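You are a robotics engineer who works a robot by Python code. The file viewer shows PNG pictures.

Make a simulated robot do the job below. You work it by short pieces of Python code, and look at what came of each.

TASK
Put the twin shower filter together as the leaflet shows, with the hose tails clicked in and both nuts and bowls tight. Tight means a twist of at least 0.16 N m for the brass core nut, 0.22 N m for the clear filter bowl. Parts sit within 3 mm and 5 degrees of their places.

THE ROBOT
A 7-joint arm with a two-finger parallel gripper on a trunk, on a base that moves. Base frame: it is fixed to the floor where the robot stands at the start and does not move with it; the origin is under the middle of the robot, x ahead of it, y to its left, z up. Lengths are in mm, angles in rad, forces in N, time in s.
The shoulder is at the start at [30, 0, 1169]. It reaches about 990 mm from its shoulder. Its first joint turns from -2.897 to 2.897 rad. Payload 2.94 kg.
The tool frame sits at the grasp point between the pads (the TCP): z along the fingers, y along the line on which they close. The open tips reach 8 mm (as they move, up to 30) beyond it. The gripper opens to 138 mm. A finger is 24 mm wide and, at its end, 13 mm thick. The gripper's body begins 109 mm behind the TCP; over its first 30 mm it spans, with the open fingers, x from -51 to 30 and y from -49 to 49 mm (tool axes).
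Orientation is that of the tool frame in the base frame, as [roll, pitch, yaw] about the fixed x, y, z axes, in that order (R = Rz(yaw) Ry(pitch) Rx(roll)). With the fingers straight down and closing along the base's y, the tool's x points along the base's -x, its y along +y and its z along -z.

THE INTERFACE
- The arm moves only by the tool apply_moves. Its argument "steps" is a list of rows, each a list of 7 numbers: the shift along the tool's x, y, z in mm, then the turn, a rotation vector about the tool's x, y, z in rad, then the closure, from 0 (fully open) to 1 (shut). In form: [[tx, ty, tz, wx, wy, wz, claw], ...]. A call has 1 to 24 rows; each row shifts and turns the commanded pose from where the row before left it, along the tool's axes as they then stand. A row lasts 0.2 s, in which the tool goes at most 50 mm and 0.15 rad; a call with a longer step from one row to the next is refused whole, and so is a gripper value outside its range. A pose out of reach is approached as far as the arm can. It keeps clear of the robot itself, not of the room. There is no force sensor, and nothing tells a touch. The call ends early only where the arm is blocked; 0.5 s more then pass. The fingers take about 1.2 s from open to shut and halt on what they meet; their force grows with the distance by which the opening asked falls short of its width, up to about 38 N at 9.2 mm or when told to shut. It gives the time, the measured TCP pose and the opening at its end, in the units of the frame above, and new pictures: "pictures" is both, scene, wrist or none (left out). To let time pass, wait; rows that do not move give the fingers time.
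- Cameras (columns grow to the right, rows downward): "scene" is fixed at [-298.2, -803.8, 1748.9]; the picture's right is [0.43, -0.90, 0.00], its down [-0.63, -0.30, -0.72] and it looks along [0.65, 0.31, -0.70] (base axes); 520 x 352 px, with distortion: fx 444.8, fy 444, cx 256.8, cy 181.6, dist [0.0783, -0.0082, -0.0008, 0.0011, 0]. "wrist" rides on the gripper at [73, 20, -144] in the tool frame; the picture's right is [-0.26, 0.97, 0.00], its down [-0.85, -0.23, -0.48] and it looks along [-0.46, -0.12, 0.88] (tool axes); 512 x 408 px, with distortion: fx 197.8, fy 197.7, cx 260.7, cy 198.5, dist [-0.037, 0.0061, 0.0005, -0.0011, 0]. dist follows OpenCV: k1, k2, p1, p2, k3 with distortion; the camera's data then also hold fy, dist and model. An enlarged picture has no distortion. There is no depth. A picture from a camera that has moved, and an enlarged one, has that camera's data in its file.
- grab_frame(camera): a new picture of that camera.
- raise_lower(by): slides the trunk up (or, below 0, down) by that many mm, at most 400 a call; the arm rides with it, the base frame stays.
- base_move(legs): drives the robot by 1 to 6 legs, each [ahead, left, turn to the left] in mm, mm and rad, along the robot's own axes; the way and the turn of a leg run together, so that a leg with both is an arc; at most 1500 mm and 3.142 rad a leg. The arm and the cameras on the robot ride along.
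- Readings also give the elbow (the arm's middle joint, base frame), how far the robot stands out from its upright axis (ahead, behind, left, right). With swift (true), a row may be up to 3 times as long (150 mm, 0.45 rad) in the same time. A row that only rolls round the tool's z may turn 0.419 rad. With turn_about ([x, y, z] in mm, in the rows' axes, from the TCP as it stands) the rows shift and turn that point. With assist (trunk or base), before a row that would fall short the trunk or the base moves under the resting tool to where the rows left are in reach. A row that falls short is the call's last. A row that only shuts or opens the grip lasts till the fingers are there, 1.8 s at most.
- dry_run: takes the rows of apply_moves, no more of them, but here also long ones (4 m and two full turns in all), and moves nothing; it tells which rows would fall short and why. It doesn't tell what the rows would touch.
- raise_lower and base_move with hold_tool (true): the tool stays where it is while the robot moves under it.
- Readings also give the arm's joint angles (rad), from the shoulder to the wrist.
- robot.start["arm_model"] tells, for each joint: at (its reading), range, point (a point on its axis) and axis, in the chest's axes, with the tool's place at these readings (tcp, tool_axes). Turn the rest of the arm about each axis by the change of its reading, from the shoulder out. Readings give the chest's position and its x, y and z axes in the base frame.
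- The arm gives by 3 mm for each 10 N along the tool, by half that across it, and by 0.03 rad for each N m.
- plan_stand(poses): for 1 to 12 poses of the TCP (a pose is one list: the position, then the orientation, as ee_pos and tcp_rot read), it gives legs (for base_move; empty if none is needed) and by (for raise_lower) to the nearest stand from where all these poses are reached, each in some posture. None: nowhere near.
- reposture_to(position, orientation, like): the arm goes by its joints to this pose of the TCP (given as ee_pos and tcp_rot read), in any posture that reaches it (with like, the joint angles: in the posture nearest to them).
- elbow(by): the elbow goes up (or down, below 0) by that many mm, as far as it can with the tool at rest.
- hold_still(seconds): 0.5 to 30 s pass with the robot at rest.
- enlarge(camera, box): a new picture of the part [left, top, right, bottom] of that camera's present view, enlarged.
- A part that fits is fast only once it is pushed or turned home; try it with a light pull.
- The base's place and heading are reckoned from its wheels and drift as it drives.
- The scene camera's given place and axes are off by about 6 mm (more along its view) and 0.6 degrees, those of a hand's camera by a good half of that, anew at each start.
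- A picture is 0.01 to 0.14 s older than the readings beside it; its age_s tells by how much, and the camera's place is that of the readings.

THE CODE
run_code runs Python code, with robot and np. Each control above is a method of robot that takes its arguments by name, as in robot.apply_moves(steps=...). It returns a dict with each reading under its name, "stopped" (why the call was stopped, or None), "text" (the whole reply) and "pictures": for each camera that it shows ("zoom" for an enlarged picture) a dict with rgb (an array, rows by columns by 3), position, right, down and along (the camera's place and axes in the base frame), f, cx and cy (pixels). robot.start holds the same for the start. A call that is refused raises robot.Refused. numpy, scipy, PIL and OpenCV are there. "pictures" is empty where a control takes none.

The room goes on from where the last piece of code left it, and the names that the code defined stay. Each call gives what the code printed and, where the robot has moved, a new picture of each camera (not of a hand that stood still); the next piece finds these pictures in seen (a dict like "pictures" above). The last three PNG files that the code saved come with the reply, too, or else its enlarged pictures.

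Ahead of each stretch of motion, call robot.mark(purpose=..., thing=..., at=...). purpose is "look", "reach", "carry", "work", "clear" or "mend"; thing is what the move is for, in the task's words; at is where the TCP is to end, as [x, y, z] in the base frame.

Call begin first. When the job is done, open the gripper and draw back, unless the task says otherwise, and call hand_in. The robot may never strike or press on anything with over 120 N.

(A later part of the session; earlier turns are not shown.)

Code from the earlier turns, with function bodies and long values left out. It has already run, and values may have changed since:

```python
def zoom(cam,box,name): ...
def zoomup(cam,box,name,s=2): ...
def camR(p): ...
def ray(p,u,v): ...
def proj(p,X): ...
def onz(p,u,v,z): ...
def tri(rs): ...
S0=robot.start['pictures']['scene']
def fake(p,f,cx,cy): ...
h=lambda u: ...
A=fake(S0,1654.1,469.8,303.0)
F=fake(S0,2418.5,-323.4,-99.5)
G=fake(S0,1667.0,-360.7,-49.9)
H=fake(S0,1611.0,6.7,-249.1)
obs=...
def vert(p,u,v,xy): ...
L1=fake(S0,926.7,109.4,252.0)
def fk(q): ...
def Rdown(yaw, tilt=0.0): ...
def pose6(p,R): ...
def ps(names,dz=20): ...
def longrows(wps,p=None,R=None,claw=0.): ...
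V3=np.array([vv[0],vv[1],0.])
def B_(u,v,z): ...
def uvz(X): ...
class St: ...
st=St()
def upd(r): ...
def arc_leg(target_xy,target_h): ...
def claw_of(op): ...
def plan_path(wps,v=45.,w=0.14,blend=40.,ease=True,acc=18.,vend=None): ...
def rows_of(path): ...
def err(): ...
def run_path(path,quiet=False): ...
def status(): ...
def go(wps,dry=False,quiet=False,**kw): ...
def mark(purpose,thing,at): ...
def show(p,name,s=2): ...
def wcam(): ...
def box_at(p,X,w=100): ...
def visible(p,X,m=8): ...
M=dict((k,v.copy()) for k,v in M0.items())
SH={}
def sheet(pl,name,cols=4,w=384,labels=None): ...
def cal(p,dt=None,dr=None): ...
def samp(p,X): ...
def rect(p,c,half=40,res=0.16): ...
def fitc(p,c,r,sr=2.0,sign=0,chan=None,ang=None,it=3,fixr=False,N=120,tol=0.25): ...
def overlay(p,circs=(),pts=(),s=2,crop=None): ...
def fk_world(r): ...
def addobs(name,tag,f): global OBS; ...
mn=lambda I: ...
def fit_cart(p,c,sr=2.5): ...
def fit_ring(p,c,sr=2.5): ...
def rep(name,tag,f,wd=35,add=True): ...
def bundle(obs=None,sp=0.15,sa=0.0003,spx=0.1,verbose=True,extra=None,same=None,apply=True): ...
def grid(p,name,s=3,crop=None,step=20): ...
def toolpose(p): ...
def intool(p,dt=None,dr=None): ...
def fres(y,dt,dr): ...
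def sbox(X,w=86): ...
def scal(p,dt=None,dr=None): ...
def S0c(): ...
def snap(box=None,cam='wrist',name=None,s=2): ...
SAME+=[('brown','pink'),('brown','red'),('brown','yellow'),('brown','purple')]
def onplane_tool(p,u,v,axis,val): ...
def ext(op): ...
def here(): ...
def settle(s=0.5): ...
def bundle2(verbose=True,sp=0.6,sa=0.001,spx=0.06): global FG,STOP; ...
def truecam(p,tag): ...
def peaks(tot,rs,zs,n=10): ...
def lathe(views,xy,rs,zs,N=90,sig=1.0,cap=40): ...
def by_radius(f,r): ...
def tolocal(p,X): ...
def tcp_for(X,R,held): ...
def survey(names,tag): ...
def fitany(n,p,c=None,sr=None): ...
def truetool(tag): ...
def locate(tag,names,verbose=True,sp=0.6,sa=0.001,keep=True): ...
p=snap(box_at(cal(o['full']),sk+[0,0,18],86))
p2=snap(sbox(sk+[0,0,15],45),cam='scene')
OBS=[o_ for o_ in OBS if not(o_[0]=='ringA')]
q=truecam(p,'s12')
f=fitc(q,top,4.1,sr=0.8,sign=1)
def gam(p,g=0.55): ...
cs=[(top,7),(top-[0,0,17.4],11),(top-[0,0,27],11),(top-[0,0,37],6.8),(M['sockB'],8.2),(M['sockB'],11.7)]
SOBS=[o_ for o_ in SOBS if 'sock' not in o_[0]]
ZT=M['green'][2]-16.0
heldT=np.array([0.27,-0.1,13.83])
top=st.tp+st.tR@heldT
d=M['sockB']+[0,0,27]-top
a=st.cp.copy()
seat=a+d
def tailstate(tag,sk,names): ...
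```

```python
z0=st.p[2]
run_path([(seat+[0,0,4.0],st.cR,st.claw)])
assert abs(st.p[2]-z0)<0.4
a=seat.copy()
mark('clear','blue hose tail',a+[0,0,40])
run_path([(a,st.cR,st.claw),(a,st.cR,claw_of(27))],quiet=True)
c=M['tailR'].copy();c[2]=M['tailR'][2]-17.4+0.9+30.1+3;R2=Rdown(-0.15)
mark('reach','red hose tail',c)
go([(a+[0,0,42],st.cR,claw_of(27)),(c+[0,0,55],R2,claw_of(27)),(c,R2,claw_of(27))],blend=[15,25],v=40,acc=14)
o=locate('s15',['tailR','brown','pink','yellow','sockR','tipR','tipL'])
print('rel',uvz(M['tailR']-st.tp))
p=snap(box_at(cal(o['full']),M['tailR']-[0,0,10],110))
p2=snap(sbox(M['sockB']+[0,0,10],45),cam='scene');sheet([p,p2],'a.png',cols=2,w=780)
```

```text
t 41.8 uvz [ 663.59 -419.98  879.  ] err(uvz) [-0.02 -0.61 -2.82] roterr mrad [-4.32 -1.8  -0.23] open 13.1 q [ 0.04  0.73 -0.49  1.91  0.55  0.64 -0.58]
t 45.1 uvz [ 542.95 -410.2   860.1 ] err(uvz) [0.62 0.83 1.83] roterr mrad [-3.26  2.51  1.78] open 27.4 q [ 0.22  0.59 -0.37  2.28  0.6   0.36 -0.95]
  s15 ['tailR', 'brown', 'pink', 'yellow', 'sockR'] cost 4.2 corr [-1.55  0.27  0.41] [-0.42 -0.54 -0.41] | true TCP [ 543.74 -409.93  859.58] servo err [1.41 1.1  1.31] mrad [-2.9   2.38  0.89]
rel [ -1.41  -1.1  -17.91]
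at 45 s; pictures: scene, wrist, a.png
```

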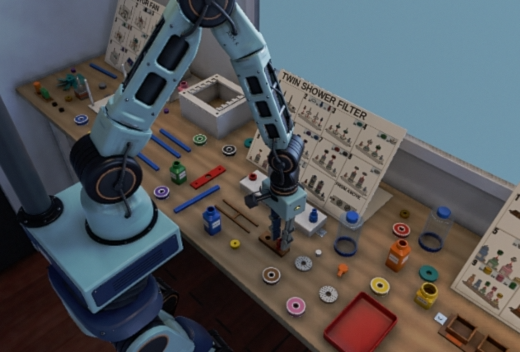

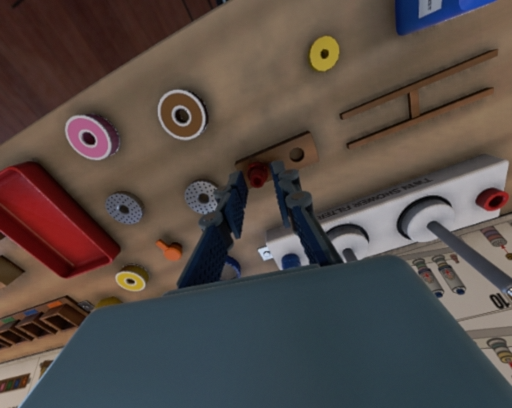

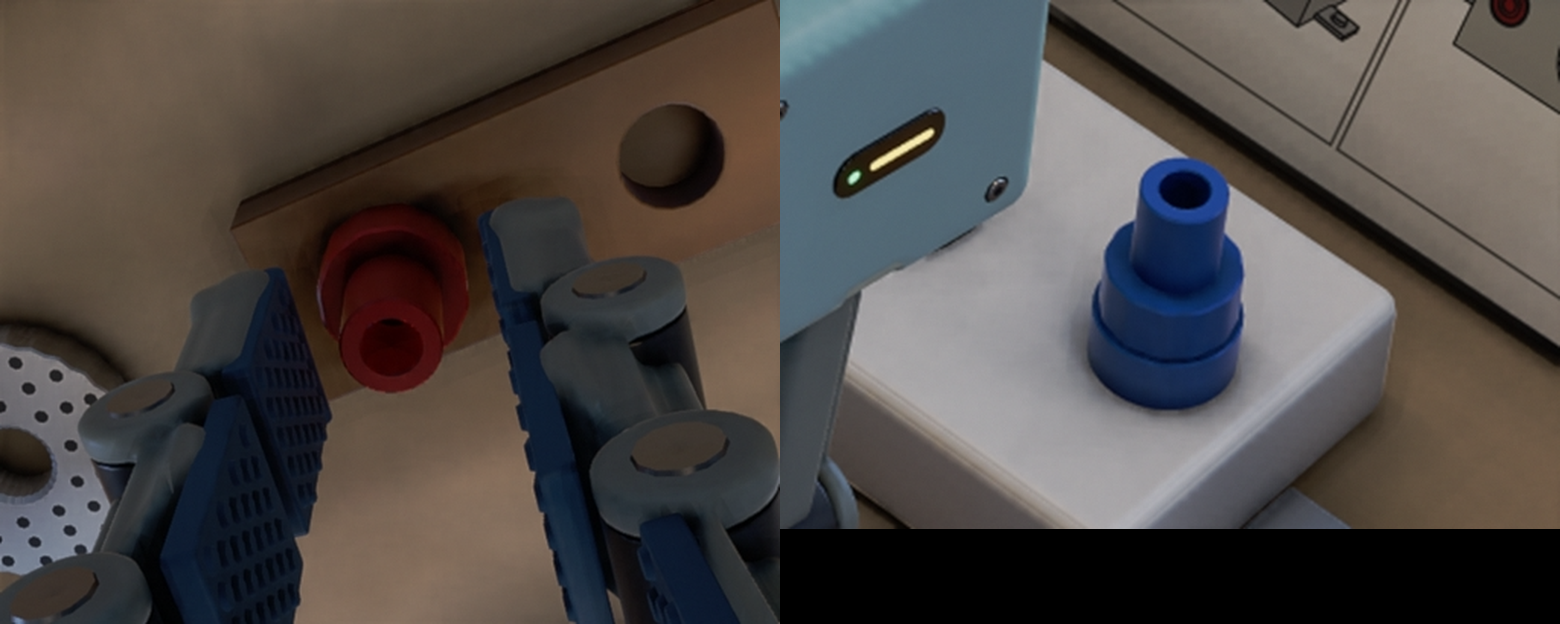

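```python
c=st.cp+B_(-1.4,-1.1,-4.1)
run_path([(c,st.cR,claw_of(24)),(c,st.cR,claw_of(20)),(c,st.cR,claw_of(4))])
o=locate('s16',['brown','pink','sockR','yellow'])
p=snap(box_at(cal(o['full']),M['tailR']-[0,0,10],86));q=truecam(p,'s16');f=fitany('tailR',q);print(uvz(f['c']),f['r'],f['n'],'before',uvz(M['tailR']))
heldT=st.tR.T@(f['c']-st.tp);print('tail top in tool',heldT)
assert 10<st.open<15
R1=Rdown(0.0);sk=M['sockR']
end=tcp_for(sk+[0,0,5+37],R1,heldT)+B_(-0.7,-0.6,-0.6)
mark('carry','red hose tail',end-[0,0,15])
a=st.cp.copy()
go([(a+[0,0,22],st.cR,st.claw),(a+[0,0,55],st.cR,st.claw),(B_(565,-185,end[2]+22),R1,st.claw),(end+[0,0,22],R1,st.claw),(end,R1,st.claw)],blend=[0,16,50,11],v=42,acc=12)
o=locate('s17',['tipL','tipR','black','green','purple'])
p=snap(box_at(cal(o['full']),sk+[0,0,18],86));p2=snap(sbox(sk+[0,0,15],45),cam='scene');q=truecam(p,'s17')
top=st.tp+st.tR@heldT;f=fitc(q,top,4.1,sr=0.8,sign=1);print('top pred',uvz(top),'fit',uvz(f['c']),f['r'],f['n'],'socket',uvz(sk))
cs=[(top,7),(top-[0,0,17.4],11),(top-[0,0,27],11),(top-[0,0,37],6.8),(sk,8.2),(sk,11.7)]
sheet([overlay(gam(q),cs,crop=(top-[0,0,20],28),s=3),overlay(gam(scal(p2)),cs,crop=(top-[0,0,35],28),s=3)],'a.png',cols=2,w=780)
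```

```text
t 46.1 uvz [ 542.14 -412.08  855.9 ] err(uvz) [1.2  0.05 1.73] roterr mrad [-3.26  2.51  1.78] open 13.8 q [ 0.23  0.6  -0.36  2.28  0.61  0.35 -0.96]
  s16 ['brown', 'pink', 'sockR', 'yellow'] cost 3.0 corr [-0.21  0.62  0.35] [-1.11 -1.13  1.07] | true TCP [ 543.03 -410.9   856.51] servo err [2.1  1.23 2.33] mrad [-2.95  2.65 -0.17]
[ 542.45 -410.94  841.67] 4.2171024807324295 0.9083333333333333 before [ 542.33 -411.03  841.67]
tail top in tool [ 0.54 -0.08 14.83]
t 49.4 uvz [ 665.33 -189.5   894.8 ] err(uvz) [ 0.91  0.03 -0.37] roterr mrad [ 0.59 -5.   -2.23] open 13.8 q [-0.45  0.61 -0.45  2.05  0.48  0.57 -0.34]
  s17 ['tipL', 'tipR', 'black', 'green'] cost 3.1 corr [-0.63  1.09 -0.32] [0.49 0.06 0.75] | true TCP [ 666.44 -187.94  895.87] servo err [2.02 1.59 0.7 ] mrad [ 0.07 -3.4  -1.26]
top pred [ 665.95 -188.02  881.04] fit [ 665.93 -188.02  881.04] 4.310701352281599 0.8166666666666667 socket [ 664.58 -189.01  838.94]
at 49 s; pictures: scene, wrist, a.png
```

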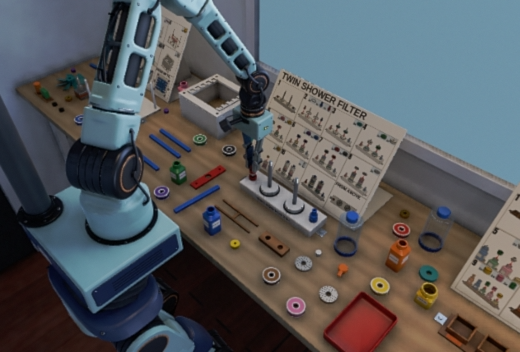

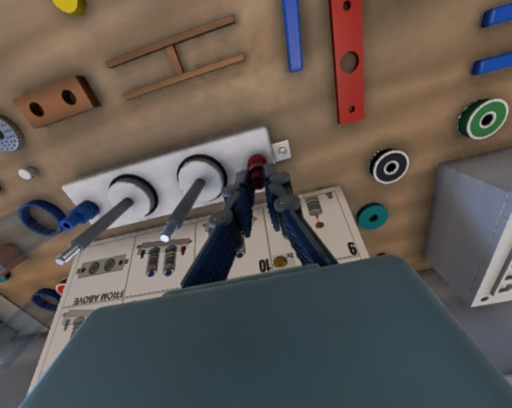

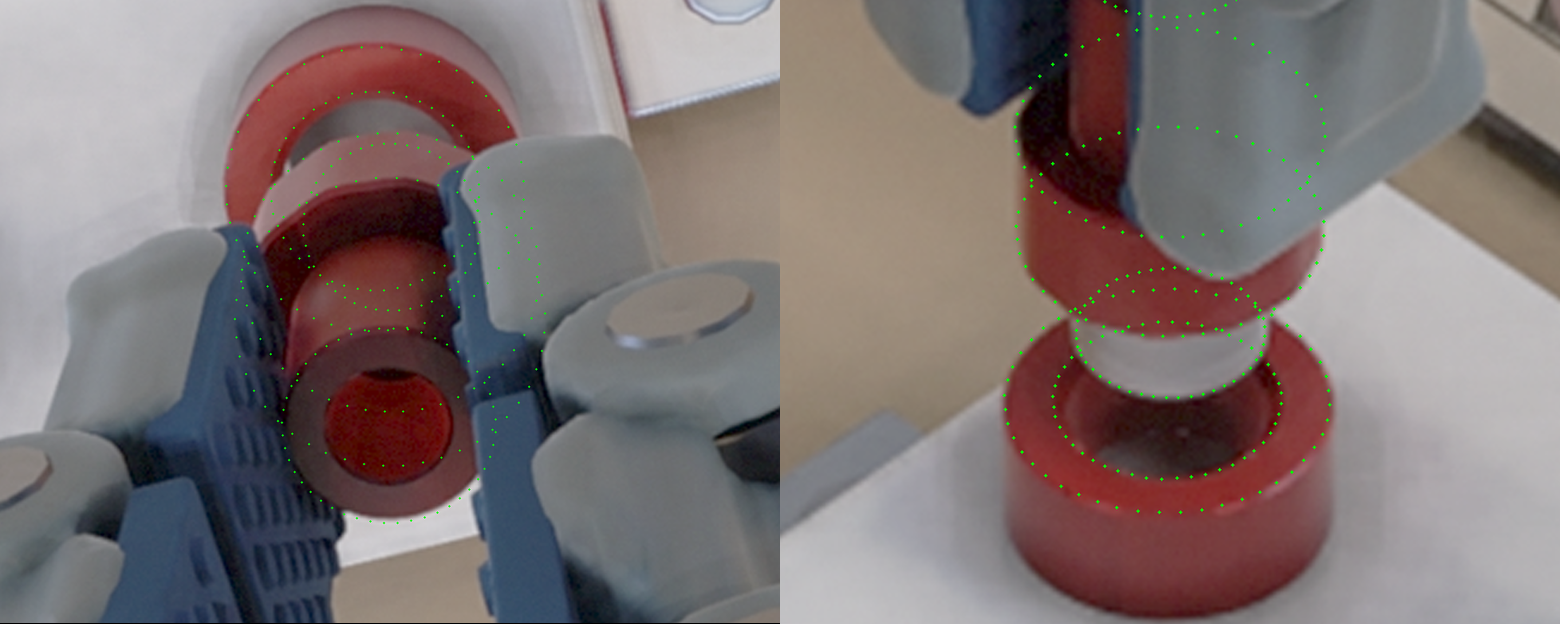

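```python
pteal=snap(box_at(cal(o['full']),M['tealL'],86));qteal=truecam(pteal,'s17')
d=sk+[0,0,27]-top;print(uvz(d))
a=st.cp.copy();seat=a+d
mark('work','red hose tail',seat)
run_path([(a+[d[0],d[1],z_],st.cR,st.claw) for z_ in(-0.5,-3,-6,-9,-12,d[2]-1,d[2]-4,d[2]-7.5,d[2]-7.5)])
z0=st.p[2]
tailstate('s18',sk,['tipL','tipR','black','green'])
run_path([(seat+[0,0,z_],st.cR,st.claw) for z_ in(-3,1,3.5,3.5)])
print('rose by',st.p[2]-z0)
tailstate('s19',sk,['tipL','tipR','black','green'])
show(pteal,'b.png')
```

```text
[ -1.37  -0.99 -15.1 ]
t 51.2 uvz [ 664.5  -189.26  881.2 ] err(uvz) [1.45 1.26 8.63] roterr mrad [-0.6  -8.   -1.23] open 13.8 q [-0.42  0.64 -0.41  2.06  0.5   0.53 -0.36]
  s18 ['tipL', 'tipR', 'black'] cost 1.6 corr [-0.18 -0.62  0.33] [-0.71 -0.26 -1.03] | true TCP [ 665.18 -189.09  881.42] servo err [2.14 1.43 8.85] mrad [ 3.02 -6.78 -1.69]
top by tool [ 0.17 -0.12 27.65] fit [ 0.2  -0.07 27.65] 4.320994707340451 0.7166666666666667 height if on axis 28.141449642575594
t 52.1 uvz [ 664.5  -189.26  881.2 ] err(uvz) [ 1.45  1.26 -2.37] roterr mrad [ 2.59 -6.   -0.22] open 13.8 q [-0.43  0.64 -0.42  2.06  0.5   0.53 -0.35]
rose by 0.0
  s19 ['tipL', 'tipR', 'black'] cost 1.6 corr [-0.14  0.81 -0.28] [-0.6   0.06  0.04] | true TCP [ 665.25 -189.13  881.29] servo err [ 2.21  1.39 -2.28] mrad [ 2.52 -5.07 -1.86]
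top by tool [ 0.21 -0.16 27.52] fit [ 0.36 -0.18 27.52] 4.294204658931529 0.7333333333333333 height if on axis 28.378711352064897
at 52 s; pictures: scene, wrist, a.png, b.png
```

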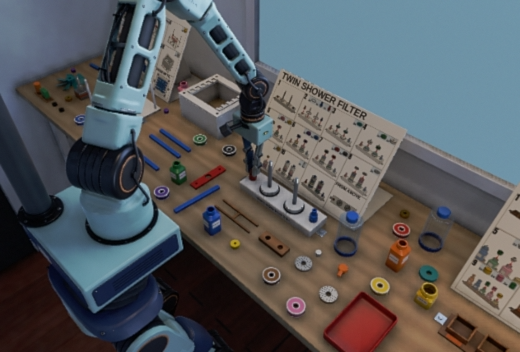

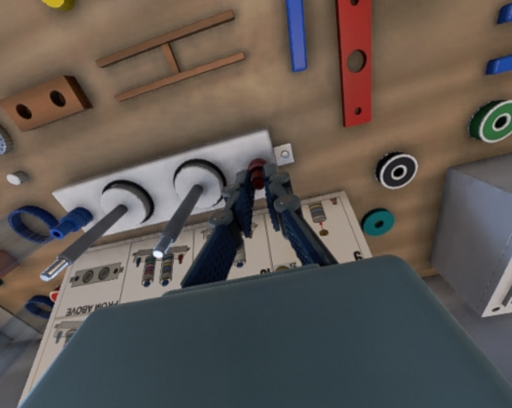

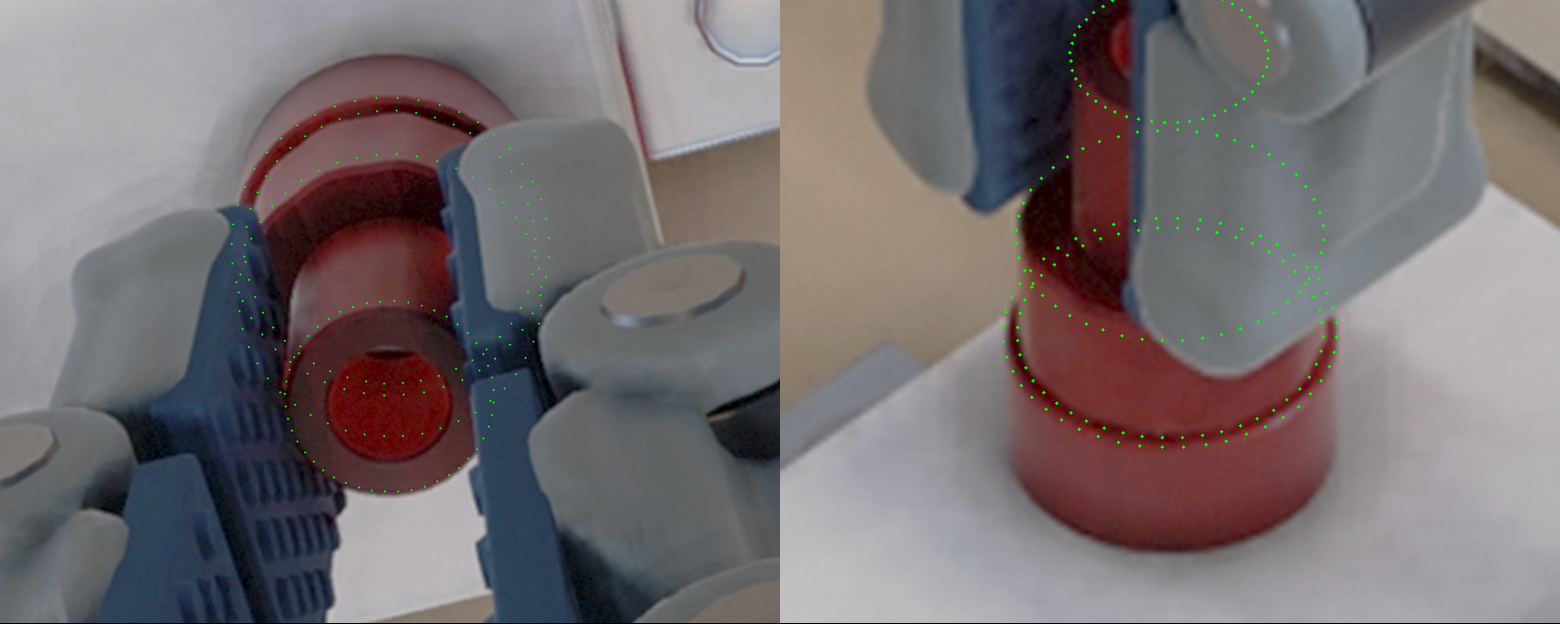

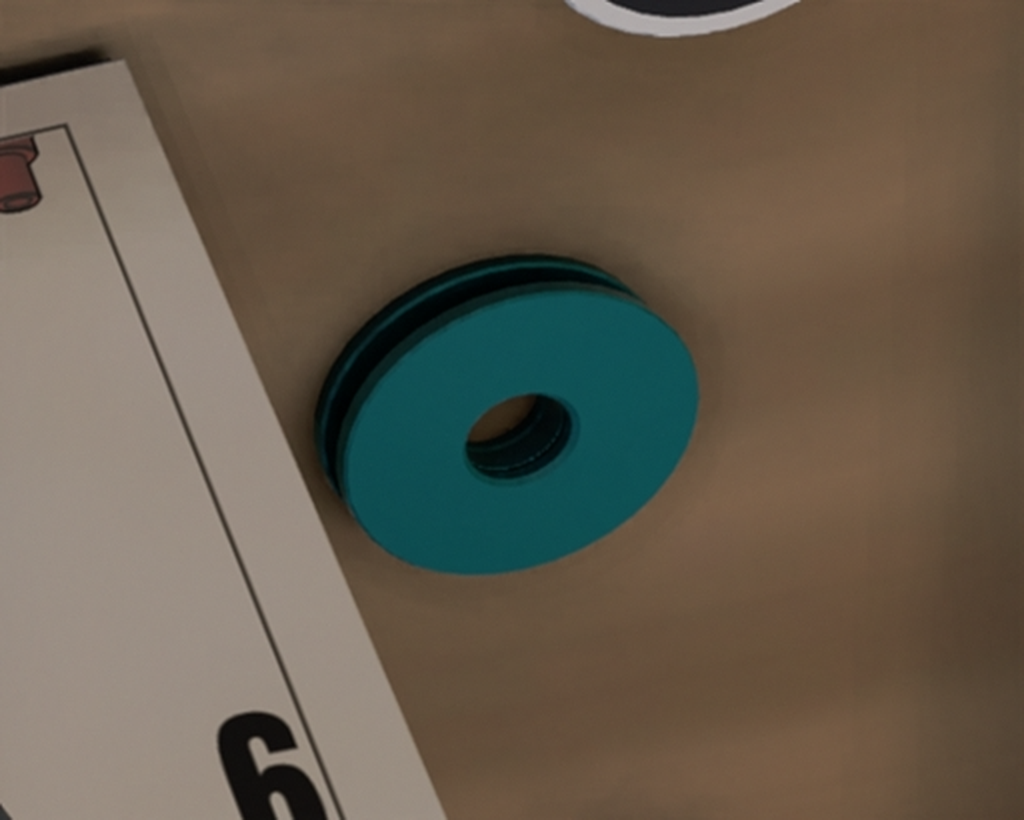

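```python
tealch=lambda I:I[...,1]+I[...,2]-I[...,0]
c=onz(qteal,h(521),h(438),ZT+10);f1=fitc(qteal,c,22.0,sr=1.5,sign=-1,chan=lambda I:I[...,1]-I[...,0]*0.7);print(uvz(f1['c']),f1['r'],f1['n'])
q1=truecam(SH['s1']['tealL'],'s1');f1b=fitc(q1,f1['c'],22.0,sr=1.5,sign=-1,chan=lambda I:I[...,1]-I[...,0]*0.7);print(uvz(f1b['c']),f1b['r'],f1b['n'])
ps1=scal(snap(sbox(c),cam='scene'));f2=fitc(ps1,f1['c'],22.0,sr=2.5,sign=-1,chan=lambda I:I[...,1]-I[...,0]*0.7);print(uvz(f2['c']),f2['r'],f2['n'])
X,e=tri([ray(qteal,*f1['px']),ray(ps1,*f2['px']),ray(q1,*f1b['px'])]);print('tealL',uvz(X),e,X[2]-ZT)
rs=np.arange(4,25,0.1);zs=np.arange(ZT-3,ZT+14,0.1);print(peaks(lathe([qteal,ps1],X,rs,zs),rs,zs,10))
M['tealL']=X
c=onz(scal(G),h(549),h(574),X[2]);ps2=scal(snap(sbox(c),cam='scene'));f3=fitc(ps2,c,22.0,sr=2.5,sign=-1,chan=lambda I:I[...,1]-I[...,0]*0.7);print('tealR',uvz(f3['c']),f3['r'],f3['n']);M['tealR']=f3['c']
sheet([overlay(gam(qteal),[(f1['c'],f1['r'])],crop=(X,35)),overlay(gam(ps1),[(f2['c'],f2['r'])],crop=(X,35)),overlay(gam(ps2),[(f3['c'],f3['r'])],crop=(f3['c'],35))],'a.png',cols=3,w=520)
LBL=onz(scal(A),h(861),h(437),ZT+2);LBR=onz(scal(F),h(406),h(340),ZT+2);print('leaf bottom',uvz(LBL),uvz(LBR),uvz(onz(qteal,h(125),h(60),ZT+2)))
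def atv(p,u,v,vv_):
    o_,d_=ray(p,u,v);return o_+d_*(vv_-o_@V3)/(d_@V3)
print('leaf top',uvz(atv(scal(L1),160,17,LBL@V3)),uvz(atv(scal(L1),419,146,LBR@V3)))
print('edge in wrist',uvz(atv(qteal,h(443),h(818),LBL@V3)))
print('box',uvz(onz(scal(A),h(656),h(296),ZT)),uvz(vert(scal(A),h(645),h(138),onz(scal(A),h(656),h(296),ZT))))
for n,(pp,u,v,dz) in obs.items():
    if n in('white','blue','nutL','nutR','bowl1','bowl2','orangeB','greenB','blueB','leaf2','back','mesh1','mesh2'):
        M[n]=onz(scal(pp),h(u),h(v),ZT+dz);print(n,uvz(M[n]))
print('yellow jar',uvz(onz(scal(S0),428,290,ZT+45)),'tray',[uvz(onz(scal(H),h(u),h(v),ZT+20)) for u,v in[(770,295),(1018,470),(495,585)]])
```

```text
[795.4  -48.1  809.95] 21.85768886879943 0.9833333333333333
[795.42 -48.14 809.95] 21.858493589300434 0.6166666666666667
[797.26 -46.75 809.95] 22.229500347588978 0.23333333333333334
tealL [794.44 -49.12 811.89] [0.5416383566530856, 0.828243150397651, 0.41279434216638206] 11.937312814770053
[(6.5, 811.05, 3.05), (4.0, 807.85, 2.84), (21.7, 811.35, 2.74), (24.9, 807.95, 2.57), (5.3, 809.55, 2.53), (22.6, 810.35, 2.46), (24.9, 806.35, 2.37), (22.3, 802.85, 2.13), (18.8, 798.45, 2.1), (11.3, 799.25, 2.09)]
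tealR [ 742.47 -720.18  811.89] 21.758751202963364 0.9666666666666667
leaf bottom [732.78 -91.6  801.95] [ 729.53 -511.69  801.95] [732.71 -90.39 801.95]
leaf top [ 882.71  -91.6  1062.79] [ 879.56 -511.69 1062.78]
edge in wrist [777.69 -91.6  883.48]
box [736.82  44.55 799.95] [736.95  44.44 887.48]
blue [469.43 449.22 815.95]
white [531.15 270.75 815.95]
nutL [505.24 601.   811.95]
mesh1 [ 550.   -483.79  807.95]
mesh2 [ 523.79 -582.83  807.95]
nutR [ 874.9  -575.51  811.95]
bowl1 [ 668.35 -526.7   811.95]
bowl2 [ 837.66 -673.68  811.95]
orangeB [ 707.64 -648.14  894.95]
greenB [522.9  -15.93 869.95]
blueB [ 463.54 -235.85  884.95]
back [ 949.88 -536.45  799.95]
leaf2 [ 746.31 -776.21  799.95]
yellow jar [ 671.55 -747.52  844.95] tray [array([ 577.44, -639.26,  819.95]), array([ 579.88, -731.26,  819.95]), array([ 434.2 , -638.29,  819.95])]
at 52 s; pictures: a.png
```

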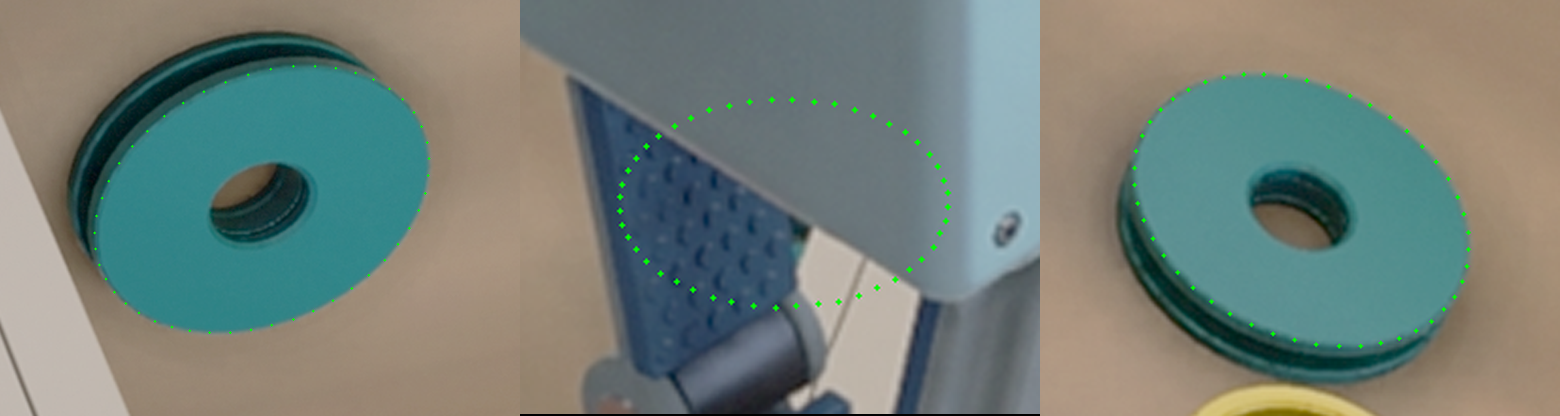

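```python
M['tealL']=f1['c'].copy();M['tealR']=onz(ps2,*f3['px'],ZT+10);print(uvz(M['tealR']))
def cylpts(c,r,z0,z1,s=5):
    a=np.linspace(0,2*np.pi,max(8,int(2*np.pi*r/s)),endpoint=False);zs=np.linspace(z0,z1,max(2,int((z1-z0)/s)+1))
    P=[np.c_[c[0]+r*np.cos(a),c[1]+r*np.sin(a),np.full(len(a),z)] for z in zs]+[np.c_[c[0]+r/2*np.cos(a),c[1]+r/2*np.sin(a),np.full(len(a),z1)],[[c[0],c[1],z1]]];return np.vstack(P)
def quadpts(p0,e1,e2,s=7):
    a=np.linspace(0,1,int(np.linalg.norm(e1)/s)+2);b=np.linspace(0,1,int(np.linalg.norm(e2)/s)+2);return (p0+a[:,None,None]*e1+b[None,:,None]*e2).reshape(-1,3)
OB={}
OB['leaflet']=quadpts(B_(731,-513,800),B_(0,423,0),B_(152,0,264))
OB['leafletR']=quadpts(B_(745,-776,800),B_(0,-420,0),B_(152,0,264))
OB['leafletL']=quadpts(B_(745,345,800),B_(0,420,0),B_(152,0,264))
OB['box']=np.vstack([quadpts(B_(737,44,800),B_(0,192,0),B_(0,0,95)),quadpts(B_(737,44,800),B_(176,0,0),B_(0,0,95)),quadpts(B_(737,236,800),B_(176,0,0),B_(0,0,95)),quadpts(B_(737,44,895),B_(176,0,0),B_(0,192,0))])
OB['rodL']=cylpts(M['tipL'],6,841,939);OB['rodR']=cylpts(M['tipR'],6,841,939)
OB['tailR']=cylpts(M['sockR'],11,828,866);OB['tailB']=cylpts(M['sockB'],11,828,866)
OB['bowl1']=cylpts(M['bowl1'],32,800,935);OB['bowl2']=cylpts(M['bowl2'],32,800,935)
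OB['orangeB']=cylpts(M['orangeB'],26,800,900);OB['greenB']=cylpts(M['greenB'],24,800,875);OB['blueB']=cylpts(M['blueB'],25,800,890);OB['jar']=cylpts(B_(671,-747,0),26,800,850)
for n in('black','green','white','blue','purple','red','yellow','pink','brown'): OB[n]=cylpts(M[n],22.3,800,816)
OB['wall']=quadpts(B_(945,-1000,800),B_(0,1700,0),B_(0,0,500),15)
def gboxes(op):
    e=ext(op);g=op/2;Bx=[([-51,-49,-195],[30,49,-109]),([55,0,-186],[97,44,-142]),([30,-8,-180],[73,35,-145]),([-42,-42,-310],[42,42,-195])]
    for s in(1,-1):
        for lo,hi,z0,z1,w in[(g,g+13,e-28,e,12),(g,g+25,e-87,e-28,14),(min(g+3,30),max((g+25+45)/2,g+20),-95,e-87,13),(18,max(48,(g+70)/2),-110,-95,13)]:
            Bx.append(([-w,min(s*lo,s*hi),z0],[w,max(s*lo,s*hi),z1]))
    return np.array([b[0] for b in Bx],float),np.array([b[1] for b in Bx],float)
def clearance(p,R,op,skip=(),heldbox=None):
    lo,hi=gboxes(op)
    if heldbox is not None: lo=np.vstack([lo,heldbox[0]]);hi=np.vstack([hi,heldbox[1]])
    best=(1e9,None,None)
    for n,P in OB.items():
        if n in skip: continue
        P=P[np.linalg.norm(P-p,axis=1)<380]
        if not len(P): continue
        L=(P-p)@R; d=np.linalg.norm(np.maximum(np.maximum(lo[:,None]-L[None],L[None]-hi[:,None]),0),axis=2)
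        if d.min()<best[0]: best=(round(float(d.min()),1),n,int(d.min(1).argmin()))
    return best
def check(wps,skip=(),heldbox=None,**kw):
    path=plan_path(wps,**kw);pp=[(st.cp,st.cR,st.claw)]+path;best=(1e9,)
    for i in range(1,len(pp)):
        for f_ in(0.5,1):
            c_=clearance(pp[i-1][0]*(1-f_)+pp[i][0]*f_,pp[i][1],138*(1-pp[i][2]),skip,heldbox)
            if c_[0]<best[0]: best=c_+(i,uvz(pp[i][0]).round())
    sel=path if len(path)<=24 else [path[int(round(i))] for i in np.linspace(0,len(path)-1,24)]
    print('  check:',len(path),'rows; nearest',best,'|',robot.dry_run(steps=rows_of(sel))['text'][:250]);return best[0]
for n in('tealL','tealR'):
    print(n,[(y,clearance(np.r_[M[n][:2],ZT+31.5],Rdown(np.radians(y)),56)) for y in range(-120,121,15)])
print('place',[(y,clearance(np.r_[M['tipL'][:2],841.7+32],Rdown(np.radians(y)),56,skip=('rodL',))[:2]) for y in range(-120,121,15)])
```

```text
[ 743.99 -719.98  809.95]
tealL [(-120, (0.0, 'leaflet', 0)), (-105, (0.0, 'leaflet', 0)), (-90, (0.0, 'leaflet', 0)), (-75, (0.0, 'leaflet', 0)), (-60, (0.0, 'leaflet', 0)), (-45, (0.0, 'leaflet', 0)), (-30, (0.0, 'leaflet', 0)), (-15, (0.0, 'leaflet', 0)), (0, (0.0, 'leaflet', 0)), (15, (0.0, 'leaflet', 0)), (30, (0.0, 'leaflet', 0)), (45, (0.0, 'leaflet', 0)), (60, (0.0, 'leaflet', 0)), (75, (0.3, 'leaflet', 0)), (90, (11.9, 'leaflet', 0)), (105, (9.5, 'leaflet', 1)), (120, (0.0, 'leaflet', 1))]
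tealR [(-120, (7.4, 'orangeB', 9)), (-105, (6.9, 'jar', 9)), (-90, (0.0, 'jar', 9)), (-75, (0.0, 'jar', 9)), (-60, (0.0, 'jar', 9)), (-45, (0.3, 'jar', 9)), (-30, (8.7, 'bowl2', 0)), (-15, (5.9, 'bowl2', 0)), (0, (3.6, 'orangeB', 5)), (15, (0.4, 'orangeB', 5)), (30, (1.4, 'orangeB', 5)), (45, (0.0, 'orangeB', 5)), (60, (7.4, 'orangeB', 5)), (75, (6.3, 'bowl2', 0)), (90, (0.0, 'jar', 5)), (105, (0.0, 'jar', 5)), (120, (0.0, 'jar', 5))]
place [(-120, (34.6, 'tailR')), (-105, (42.3, 'tailR')), (-90, (44.2, 'leaflet')), (-75, (42.2, 'tailR')), (-60, (34.5, 'tailR')), (-45, (24.0, 'tailR')), (-30, (12.0, 'tailR')), (-15, (6.6, 'tailR')), (0, (7.4, 'tailR')), (15, (6.6, 'tailR')), (30, (12.2, 'tailR')), (45, (24.2, 'tailR')), (60, (34.6, 'tailR')), (75, (42.3, 'tailR')), (90, (44.2, 'leaflet')), (105, (42.2, 'tailR')), (120, (34.5, 'tailR'))]
at 52 s; pictures: none, as the robot has not moved
```

```python
M['tailBs']=M['sockB']+[0,0,27.6];M['tailRs']=M['sockR']+[0,0,27.6];SAME+=[('tailBs','tailRs')]
FEAT=['tipL','tipR','tailBs','tailRs','brown','black','green','pink','yellow','red','purple']
a=seat.copy()
mark('clear','red hose tail',a+[0,0,40])
run_path([(a,st.cR,st.claw),(a,st.cR,claw_of(27))],quiet=True)
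R2=Rdown(np.radians(94));c=np.r_[M['tealL'][:2],ZT+2.0+ext(44.4)]
wp=[(a+[0,0,45],st.cR,claw_of(30)),(B_(715,-75,935),Rdown(np.radians(80)),claw_of(56)),(c+B_(0,4,75),R2,claw_of(56)),(c+[0,0,3],R2,claw_of(56))]
cl=check(wp,skip=('tailR',),blend=[20,40,30])
assert cl>6
mark('reach','teal disc',c)
go(wp,blend=[20,40,30])
o=locate('s20',['black','green','tailRs','tipL'])
p=snap(box_at(cal(o['full']),M['tealL'],100),name='a.png');q=truecam(p,'s20')
tch=lambda I:I[...,1]-I[...,0]*0.7
f=fitc(q,M['tealL'],21.86,sr=2.5,sign=-1,chan=tch);print(uvz(f['c']),f['r'],f['n'],'rel',uvz(f['c']-st.tp),tolocal(p,by_radius(fitc(p,M['tealL'],21.86,sr=2.5,sign=-1,chan=tch),21.86)))
```

```text
check: 18 rows; nearest (13.1, 'leaflet', 9, 14, array([767., -55., 917.])) | every row is in reach
t 56.7 uvz [795.16 -47.12 834.5 ] err(uvz) [-0.24  0.98 -0.76] roterr mrad [-0.03  0.41  2.35] open 56.1 q [-0.35  0.99 -0.06  1.41  0.08  0.75 -1.39]
  s20 ['black'] cost 6.2 corr [1.31 1.94 0.41] [ 0.69 -0.25 -0.38] | true TCP [795.92 -45.   835.33] servo err [0.52 3.1  0.06] mrad [1.13 1.44 2.2 ]
[795.32 -47.74 809.95] 21.568008114827187 0.5666666666666667 rel [ -0.59  -2.74 -25.37] [ 1.83  0.5  27.7 ]
at 57 s; pictures: scene, wrist, a.png
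```

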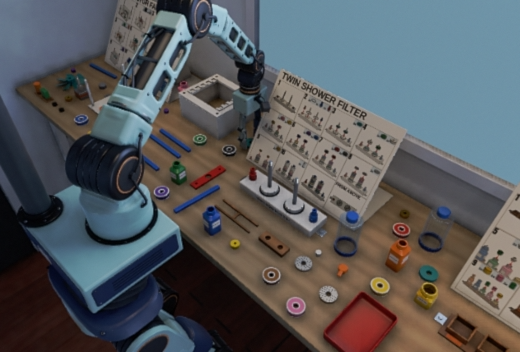

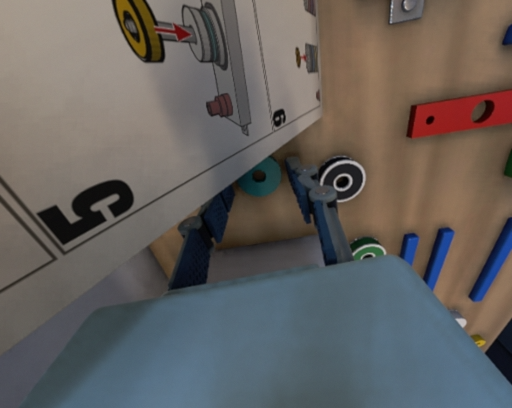

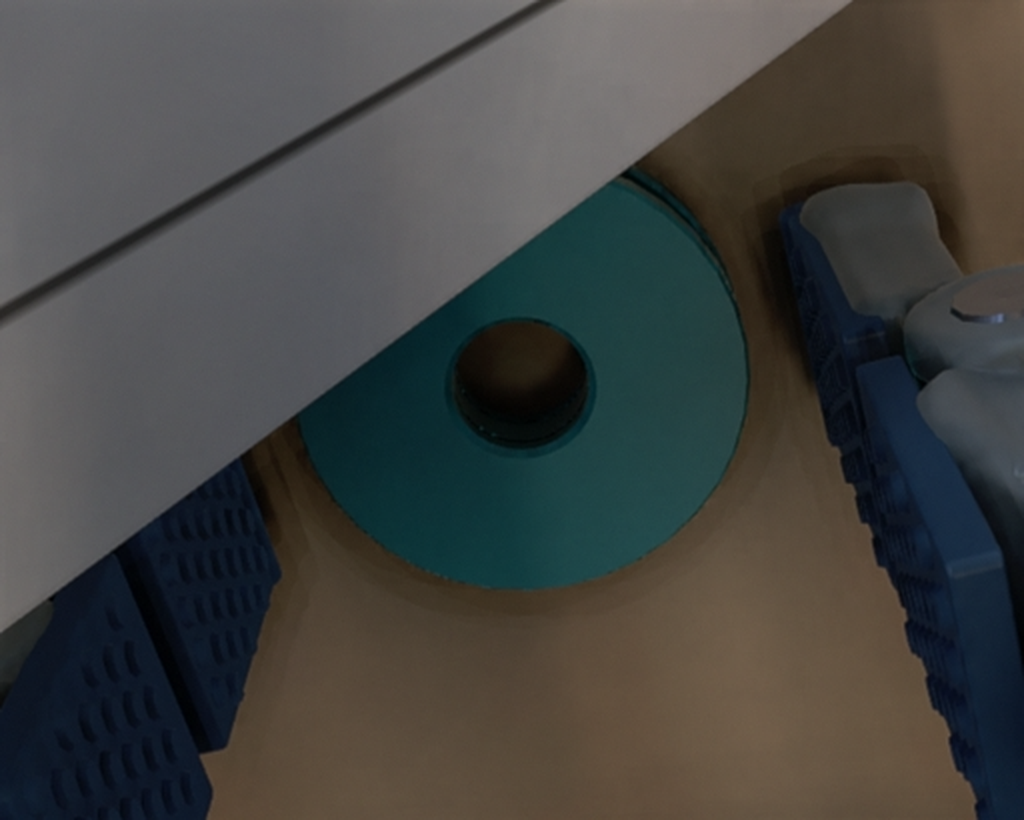

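```python
def inhand(kind,guess,pf=None,name=None):
    pf=snap() if pf is None else pf
    X=pf['tp']+pf['tR']@guess; p=snap(box_at(cal(pf),X,90))
    if kind=='teal': r0=21.86;f=fitc(p,X,r0,sr=3,sign=-1,chan=tch)
    elif kind=='cart': r0=19.39;f=fitc(p,X,r0,sr=2.2,sign=1,chan=mn)
    hl=tolocal(p,by_radius(f,r0));print('  in hand',hl,'n %.2f rms %.2f'%(f['n'],f['rms']));return hl,f,p
c=st.cp+B_(-0.5,-2.3,-3.5)
run_path([(c,st.cR,claw_of(54)),(c,st.cR,claw_of(50)),(c,st.cR,claw_of(37))])
assert 41<st.open<46
held=np.array([0.3,0,21.8])
R1=Rdown(np.radians(70));rod=M['tipL']
end=tcp_for(rod+[0,0,5+10],R1,held)+B_(-1,-0.7,-0.5)
a=st.cp.copy()
wp=[(a+B_(0,2,70),st.cR,st.claw),(B_(740,-60,985),Rdown(np.radians(88)),st.claw),(end+B_(0,30,22),R1,st.claw),(end,R1,st.claw)]
HB=(np.array([[-22,-22,15]]),np.array([[22,22,33]]))
cl=check(wp,blend=[35,50,15],heldbox=HB,skip=('rodL',));assert cl>6
mark('carry','teal disc',np.r_[rod[:2],874])
go(wp,blend=[35,50,15])
o=locate('s21',FEAT)
held,f,p=inhand('teal',held,o['full'])
top=st.tp+st.tR@held;print('disc top - tip',uvz(top-rod))
p2=snap(sbox(rod+[0,0,5],45),cam='scene')
cs=[(top,22),(top-[0,0,10],22),(top,7),(rod,3)]
sheet([overlay(gam(truecam(p,'s21')),cs,crop=(top,35),s=3),overlay(gam(scal(p2)),cs,crop=(top-[0,0,10],35),s=3)],'a.png',cols=2,w=780)
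```

```text
t 57.8 uvz [795.43 -49.68 831.7 ] err(uvz) [ 0.53  0.72 -0.06] roterr mrad [-0.03  0.41  2.35] open 43.2 q [-0.34  0.99 -0.06  1.41  0.08  0.74 -1.4 ]
  check: 12 rows; nearest (11.2, 'leaflet', 0, 1, array([795., -50., 843.])) | every row is in reach
t 60.6 uvz [ 663.11 -257.04  974.1 ] err(uvz) [-0.5   0.47 -0.88] roterr mrad [-2.42 -0.82  4.23] open 43.2 q [-0.13  0.4  -0.25  2.03  0.14  0.72 -1.43]
  s21 ['tipR', 'tailBs', 'black', 'purple'] cost 11.2 corr [ 1.09  1.47 -0.12] [ 3.23 -1.19  1.61] | true TCP [ 663.95 -255.62  975.26] servo err [0.34 1.9  0.28] mrad [-0.75 -1.63  3.47]
  in hand [-0.24 -0.24 23.22] n 0.80 rms 0.13
disc top - tip [-0.22  1.61 13.35]
at 61 s; pictures: scene, wrist, a.png
```

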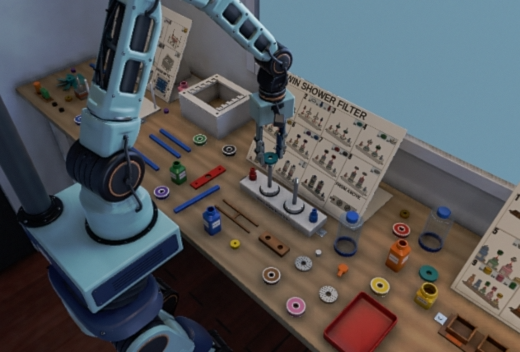

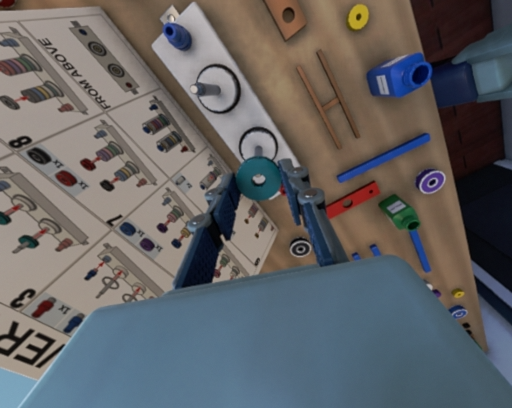

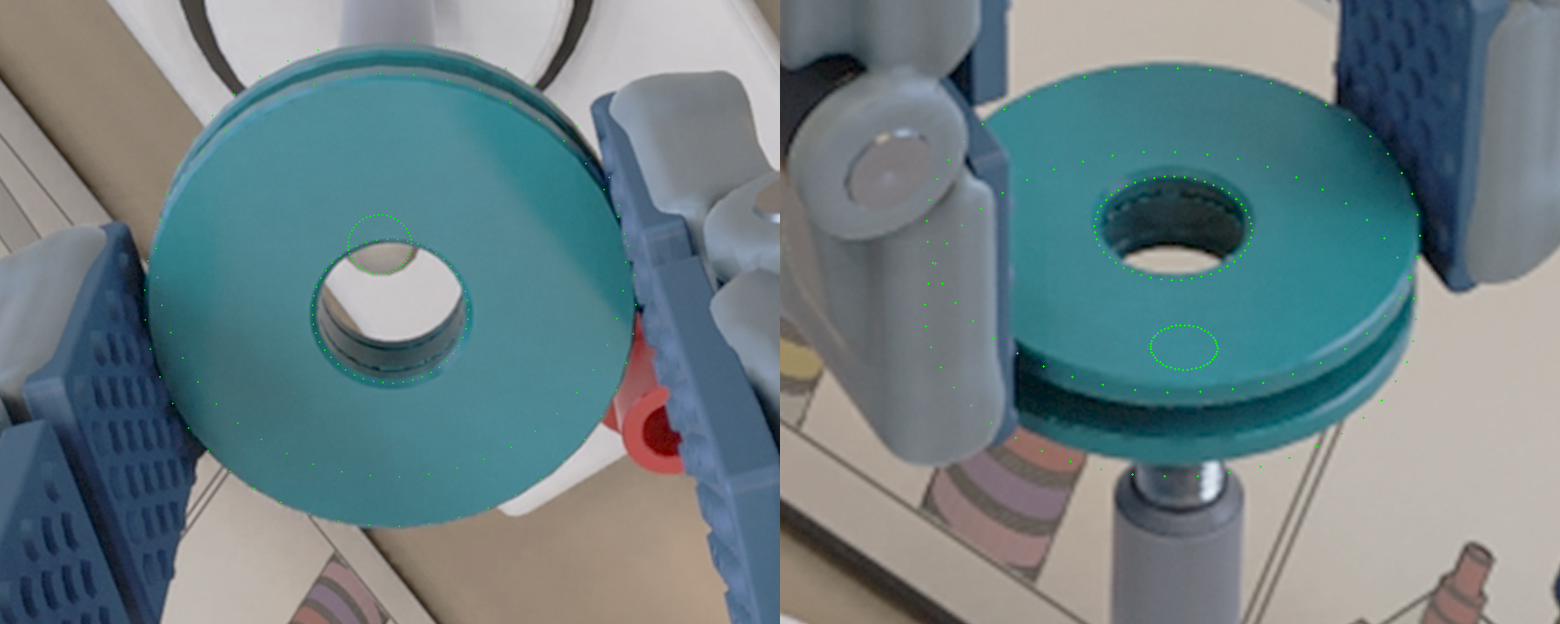

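```python
def slide_down(d,dz,fast=22.):
    a=st.cp.copy();zs=[-1.5,-7,-14,-21,-29];zs=[z for z in zs if z>dz+6]
    rem=(zs[-1]-(dz+5));n=int(np.ceil(rem/fast))
    if n>0: zs+=list(zs[-1]-rem*(0.5*(np.arange(1,n+1)/n)+0.5*(0.5-0.5*np.cos(np.pi*np.arange(1,n+1)/n))))
    zs+=[dz+1.5,dz]
    run_path([(a+[d[0],d[1],z_],st.cR,st.claw) for z_ in zs])
ZBOSS=M['sockR'][2]+2.4
held=np.array([0.3,-0.1,22.1]);top=st.tp+st.tR@held;d=rod-top;dz=ZBOSS+0.8+9.7-top[2];print(uvz(d),dz)
slide_down(d,dz)
o=locate('s22',FEAT)
held2,f,p=inhand('teal',held,o['full']);top=st.tp+st.tR@held;print('top',uvz(top-rod),top[2]-ZBOSS)
p2=snap(sbox(np.r_[rod[:2],ZBOSS+10],50),cam='scene');sheet([gam(p,.8),gam(p2,.8)],'a.png',cols=2,w=780)
```

```text
[  0.53  -1.15 -14.48] -101.31711925417562
t 63.1 uvz [ 664.51 -259.19  873.2 ] err(uvz) [ 0.37 -0.53 -0.46] roterr mrad [-3.1  -2.7   4.23] open 43.2 q [-0.06  0.62 -0.17  2.05  0.21  0.47 -1.49]
  s22 ['tipR', 'tailRs', 'purple'] cost 4.8 corr [1.17 1.28 0.31] [ 1.08  1.   -0.03] | true TCP [ 664.76 -257.71  874.09] servo err [0.61 0.95 0.42] mrad [-3.2  -0.64  2.86]
  in hand [-0.19 -0.12 23.1 ] n 0.57 rms 0.08
top [  0.25  -1.   -86.69] 10.649075727487002
at 63 s; pictures: scene, wrist, a.png
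```

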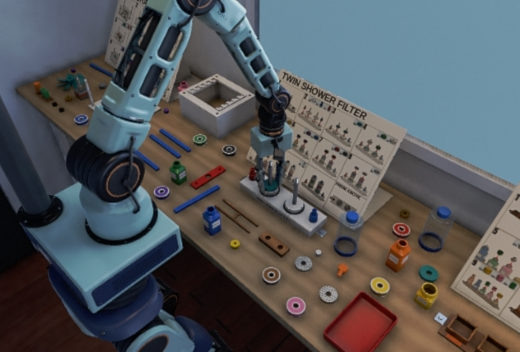

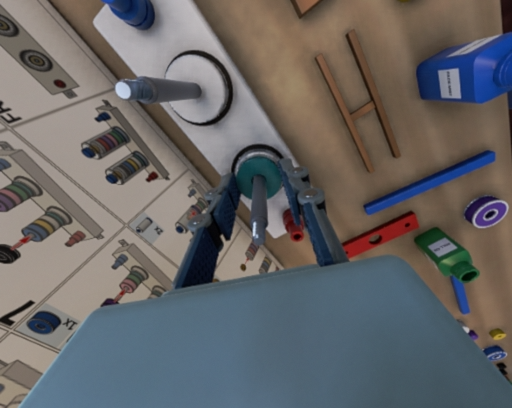

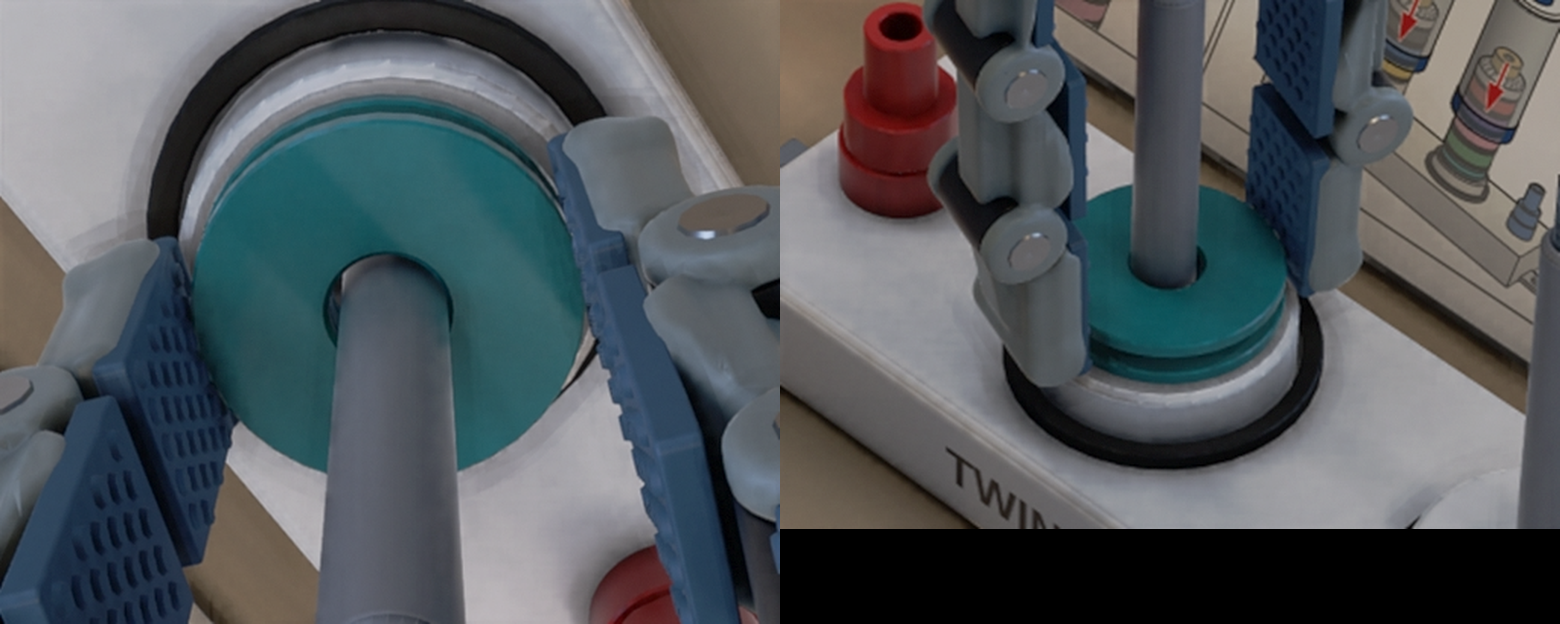

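```python
pa=scal(snap([375,225,461,315],cam='scene'));grid(pa,'a.png',3)
pb=scal(snap([395,160,520,270],cam='scene'));grid(pb,'b.png',2)
grid(SH['s12']['full'],'c.png',5,(40,160,240,330),step=10)
```

```text
at 63 s; pictures: a.png, b.png, c.png
```

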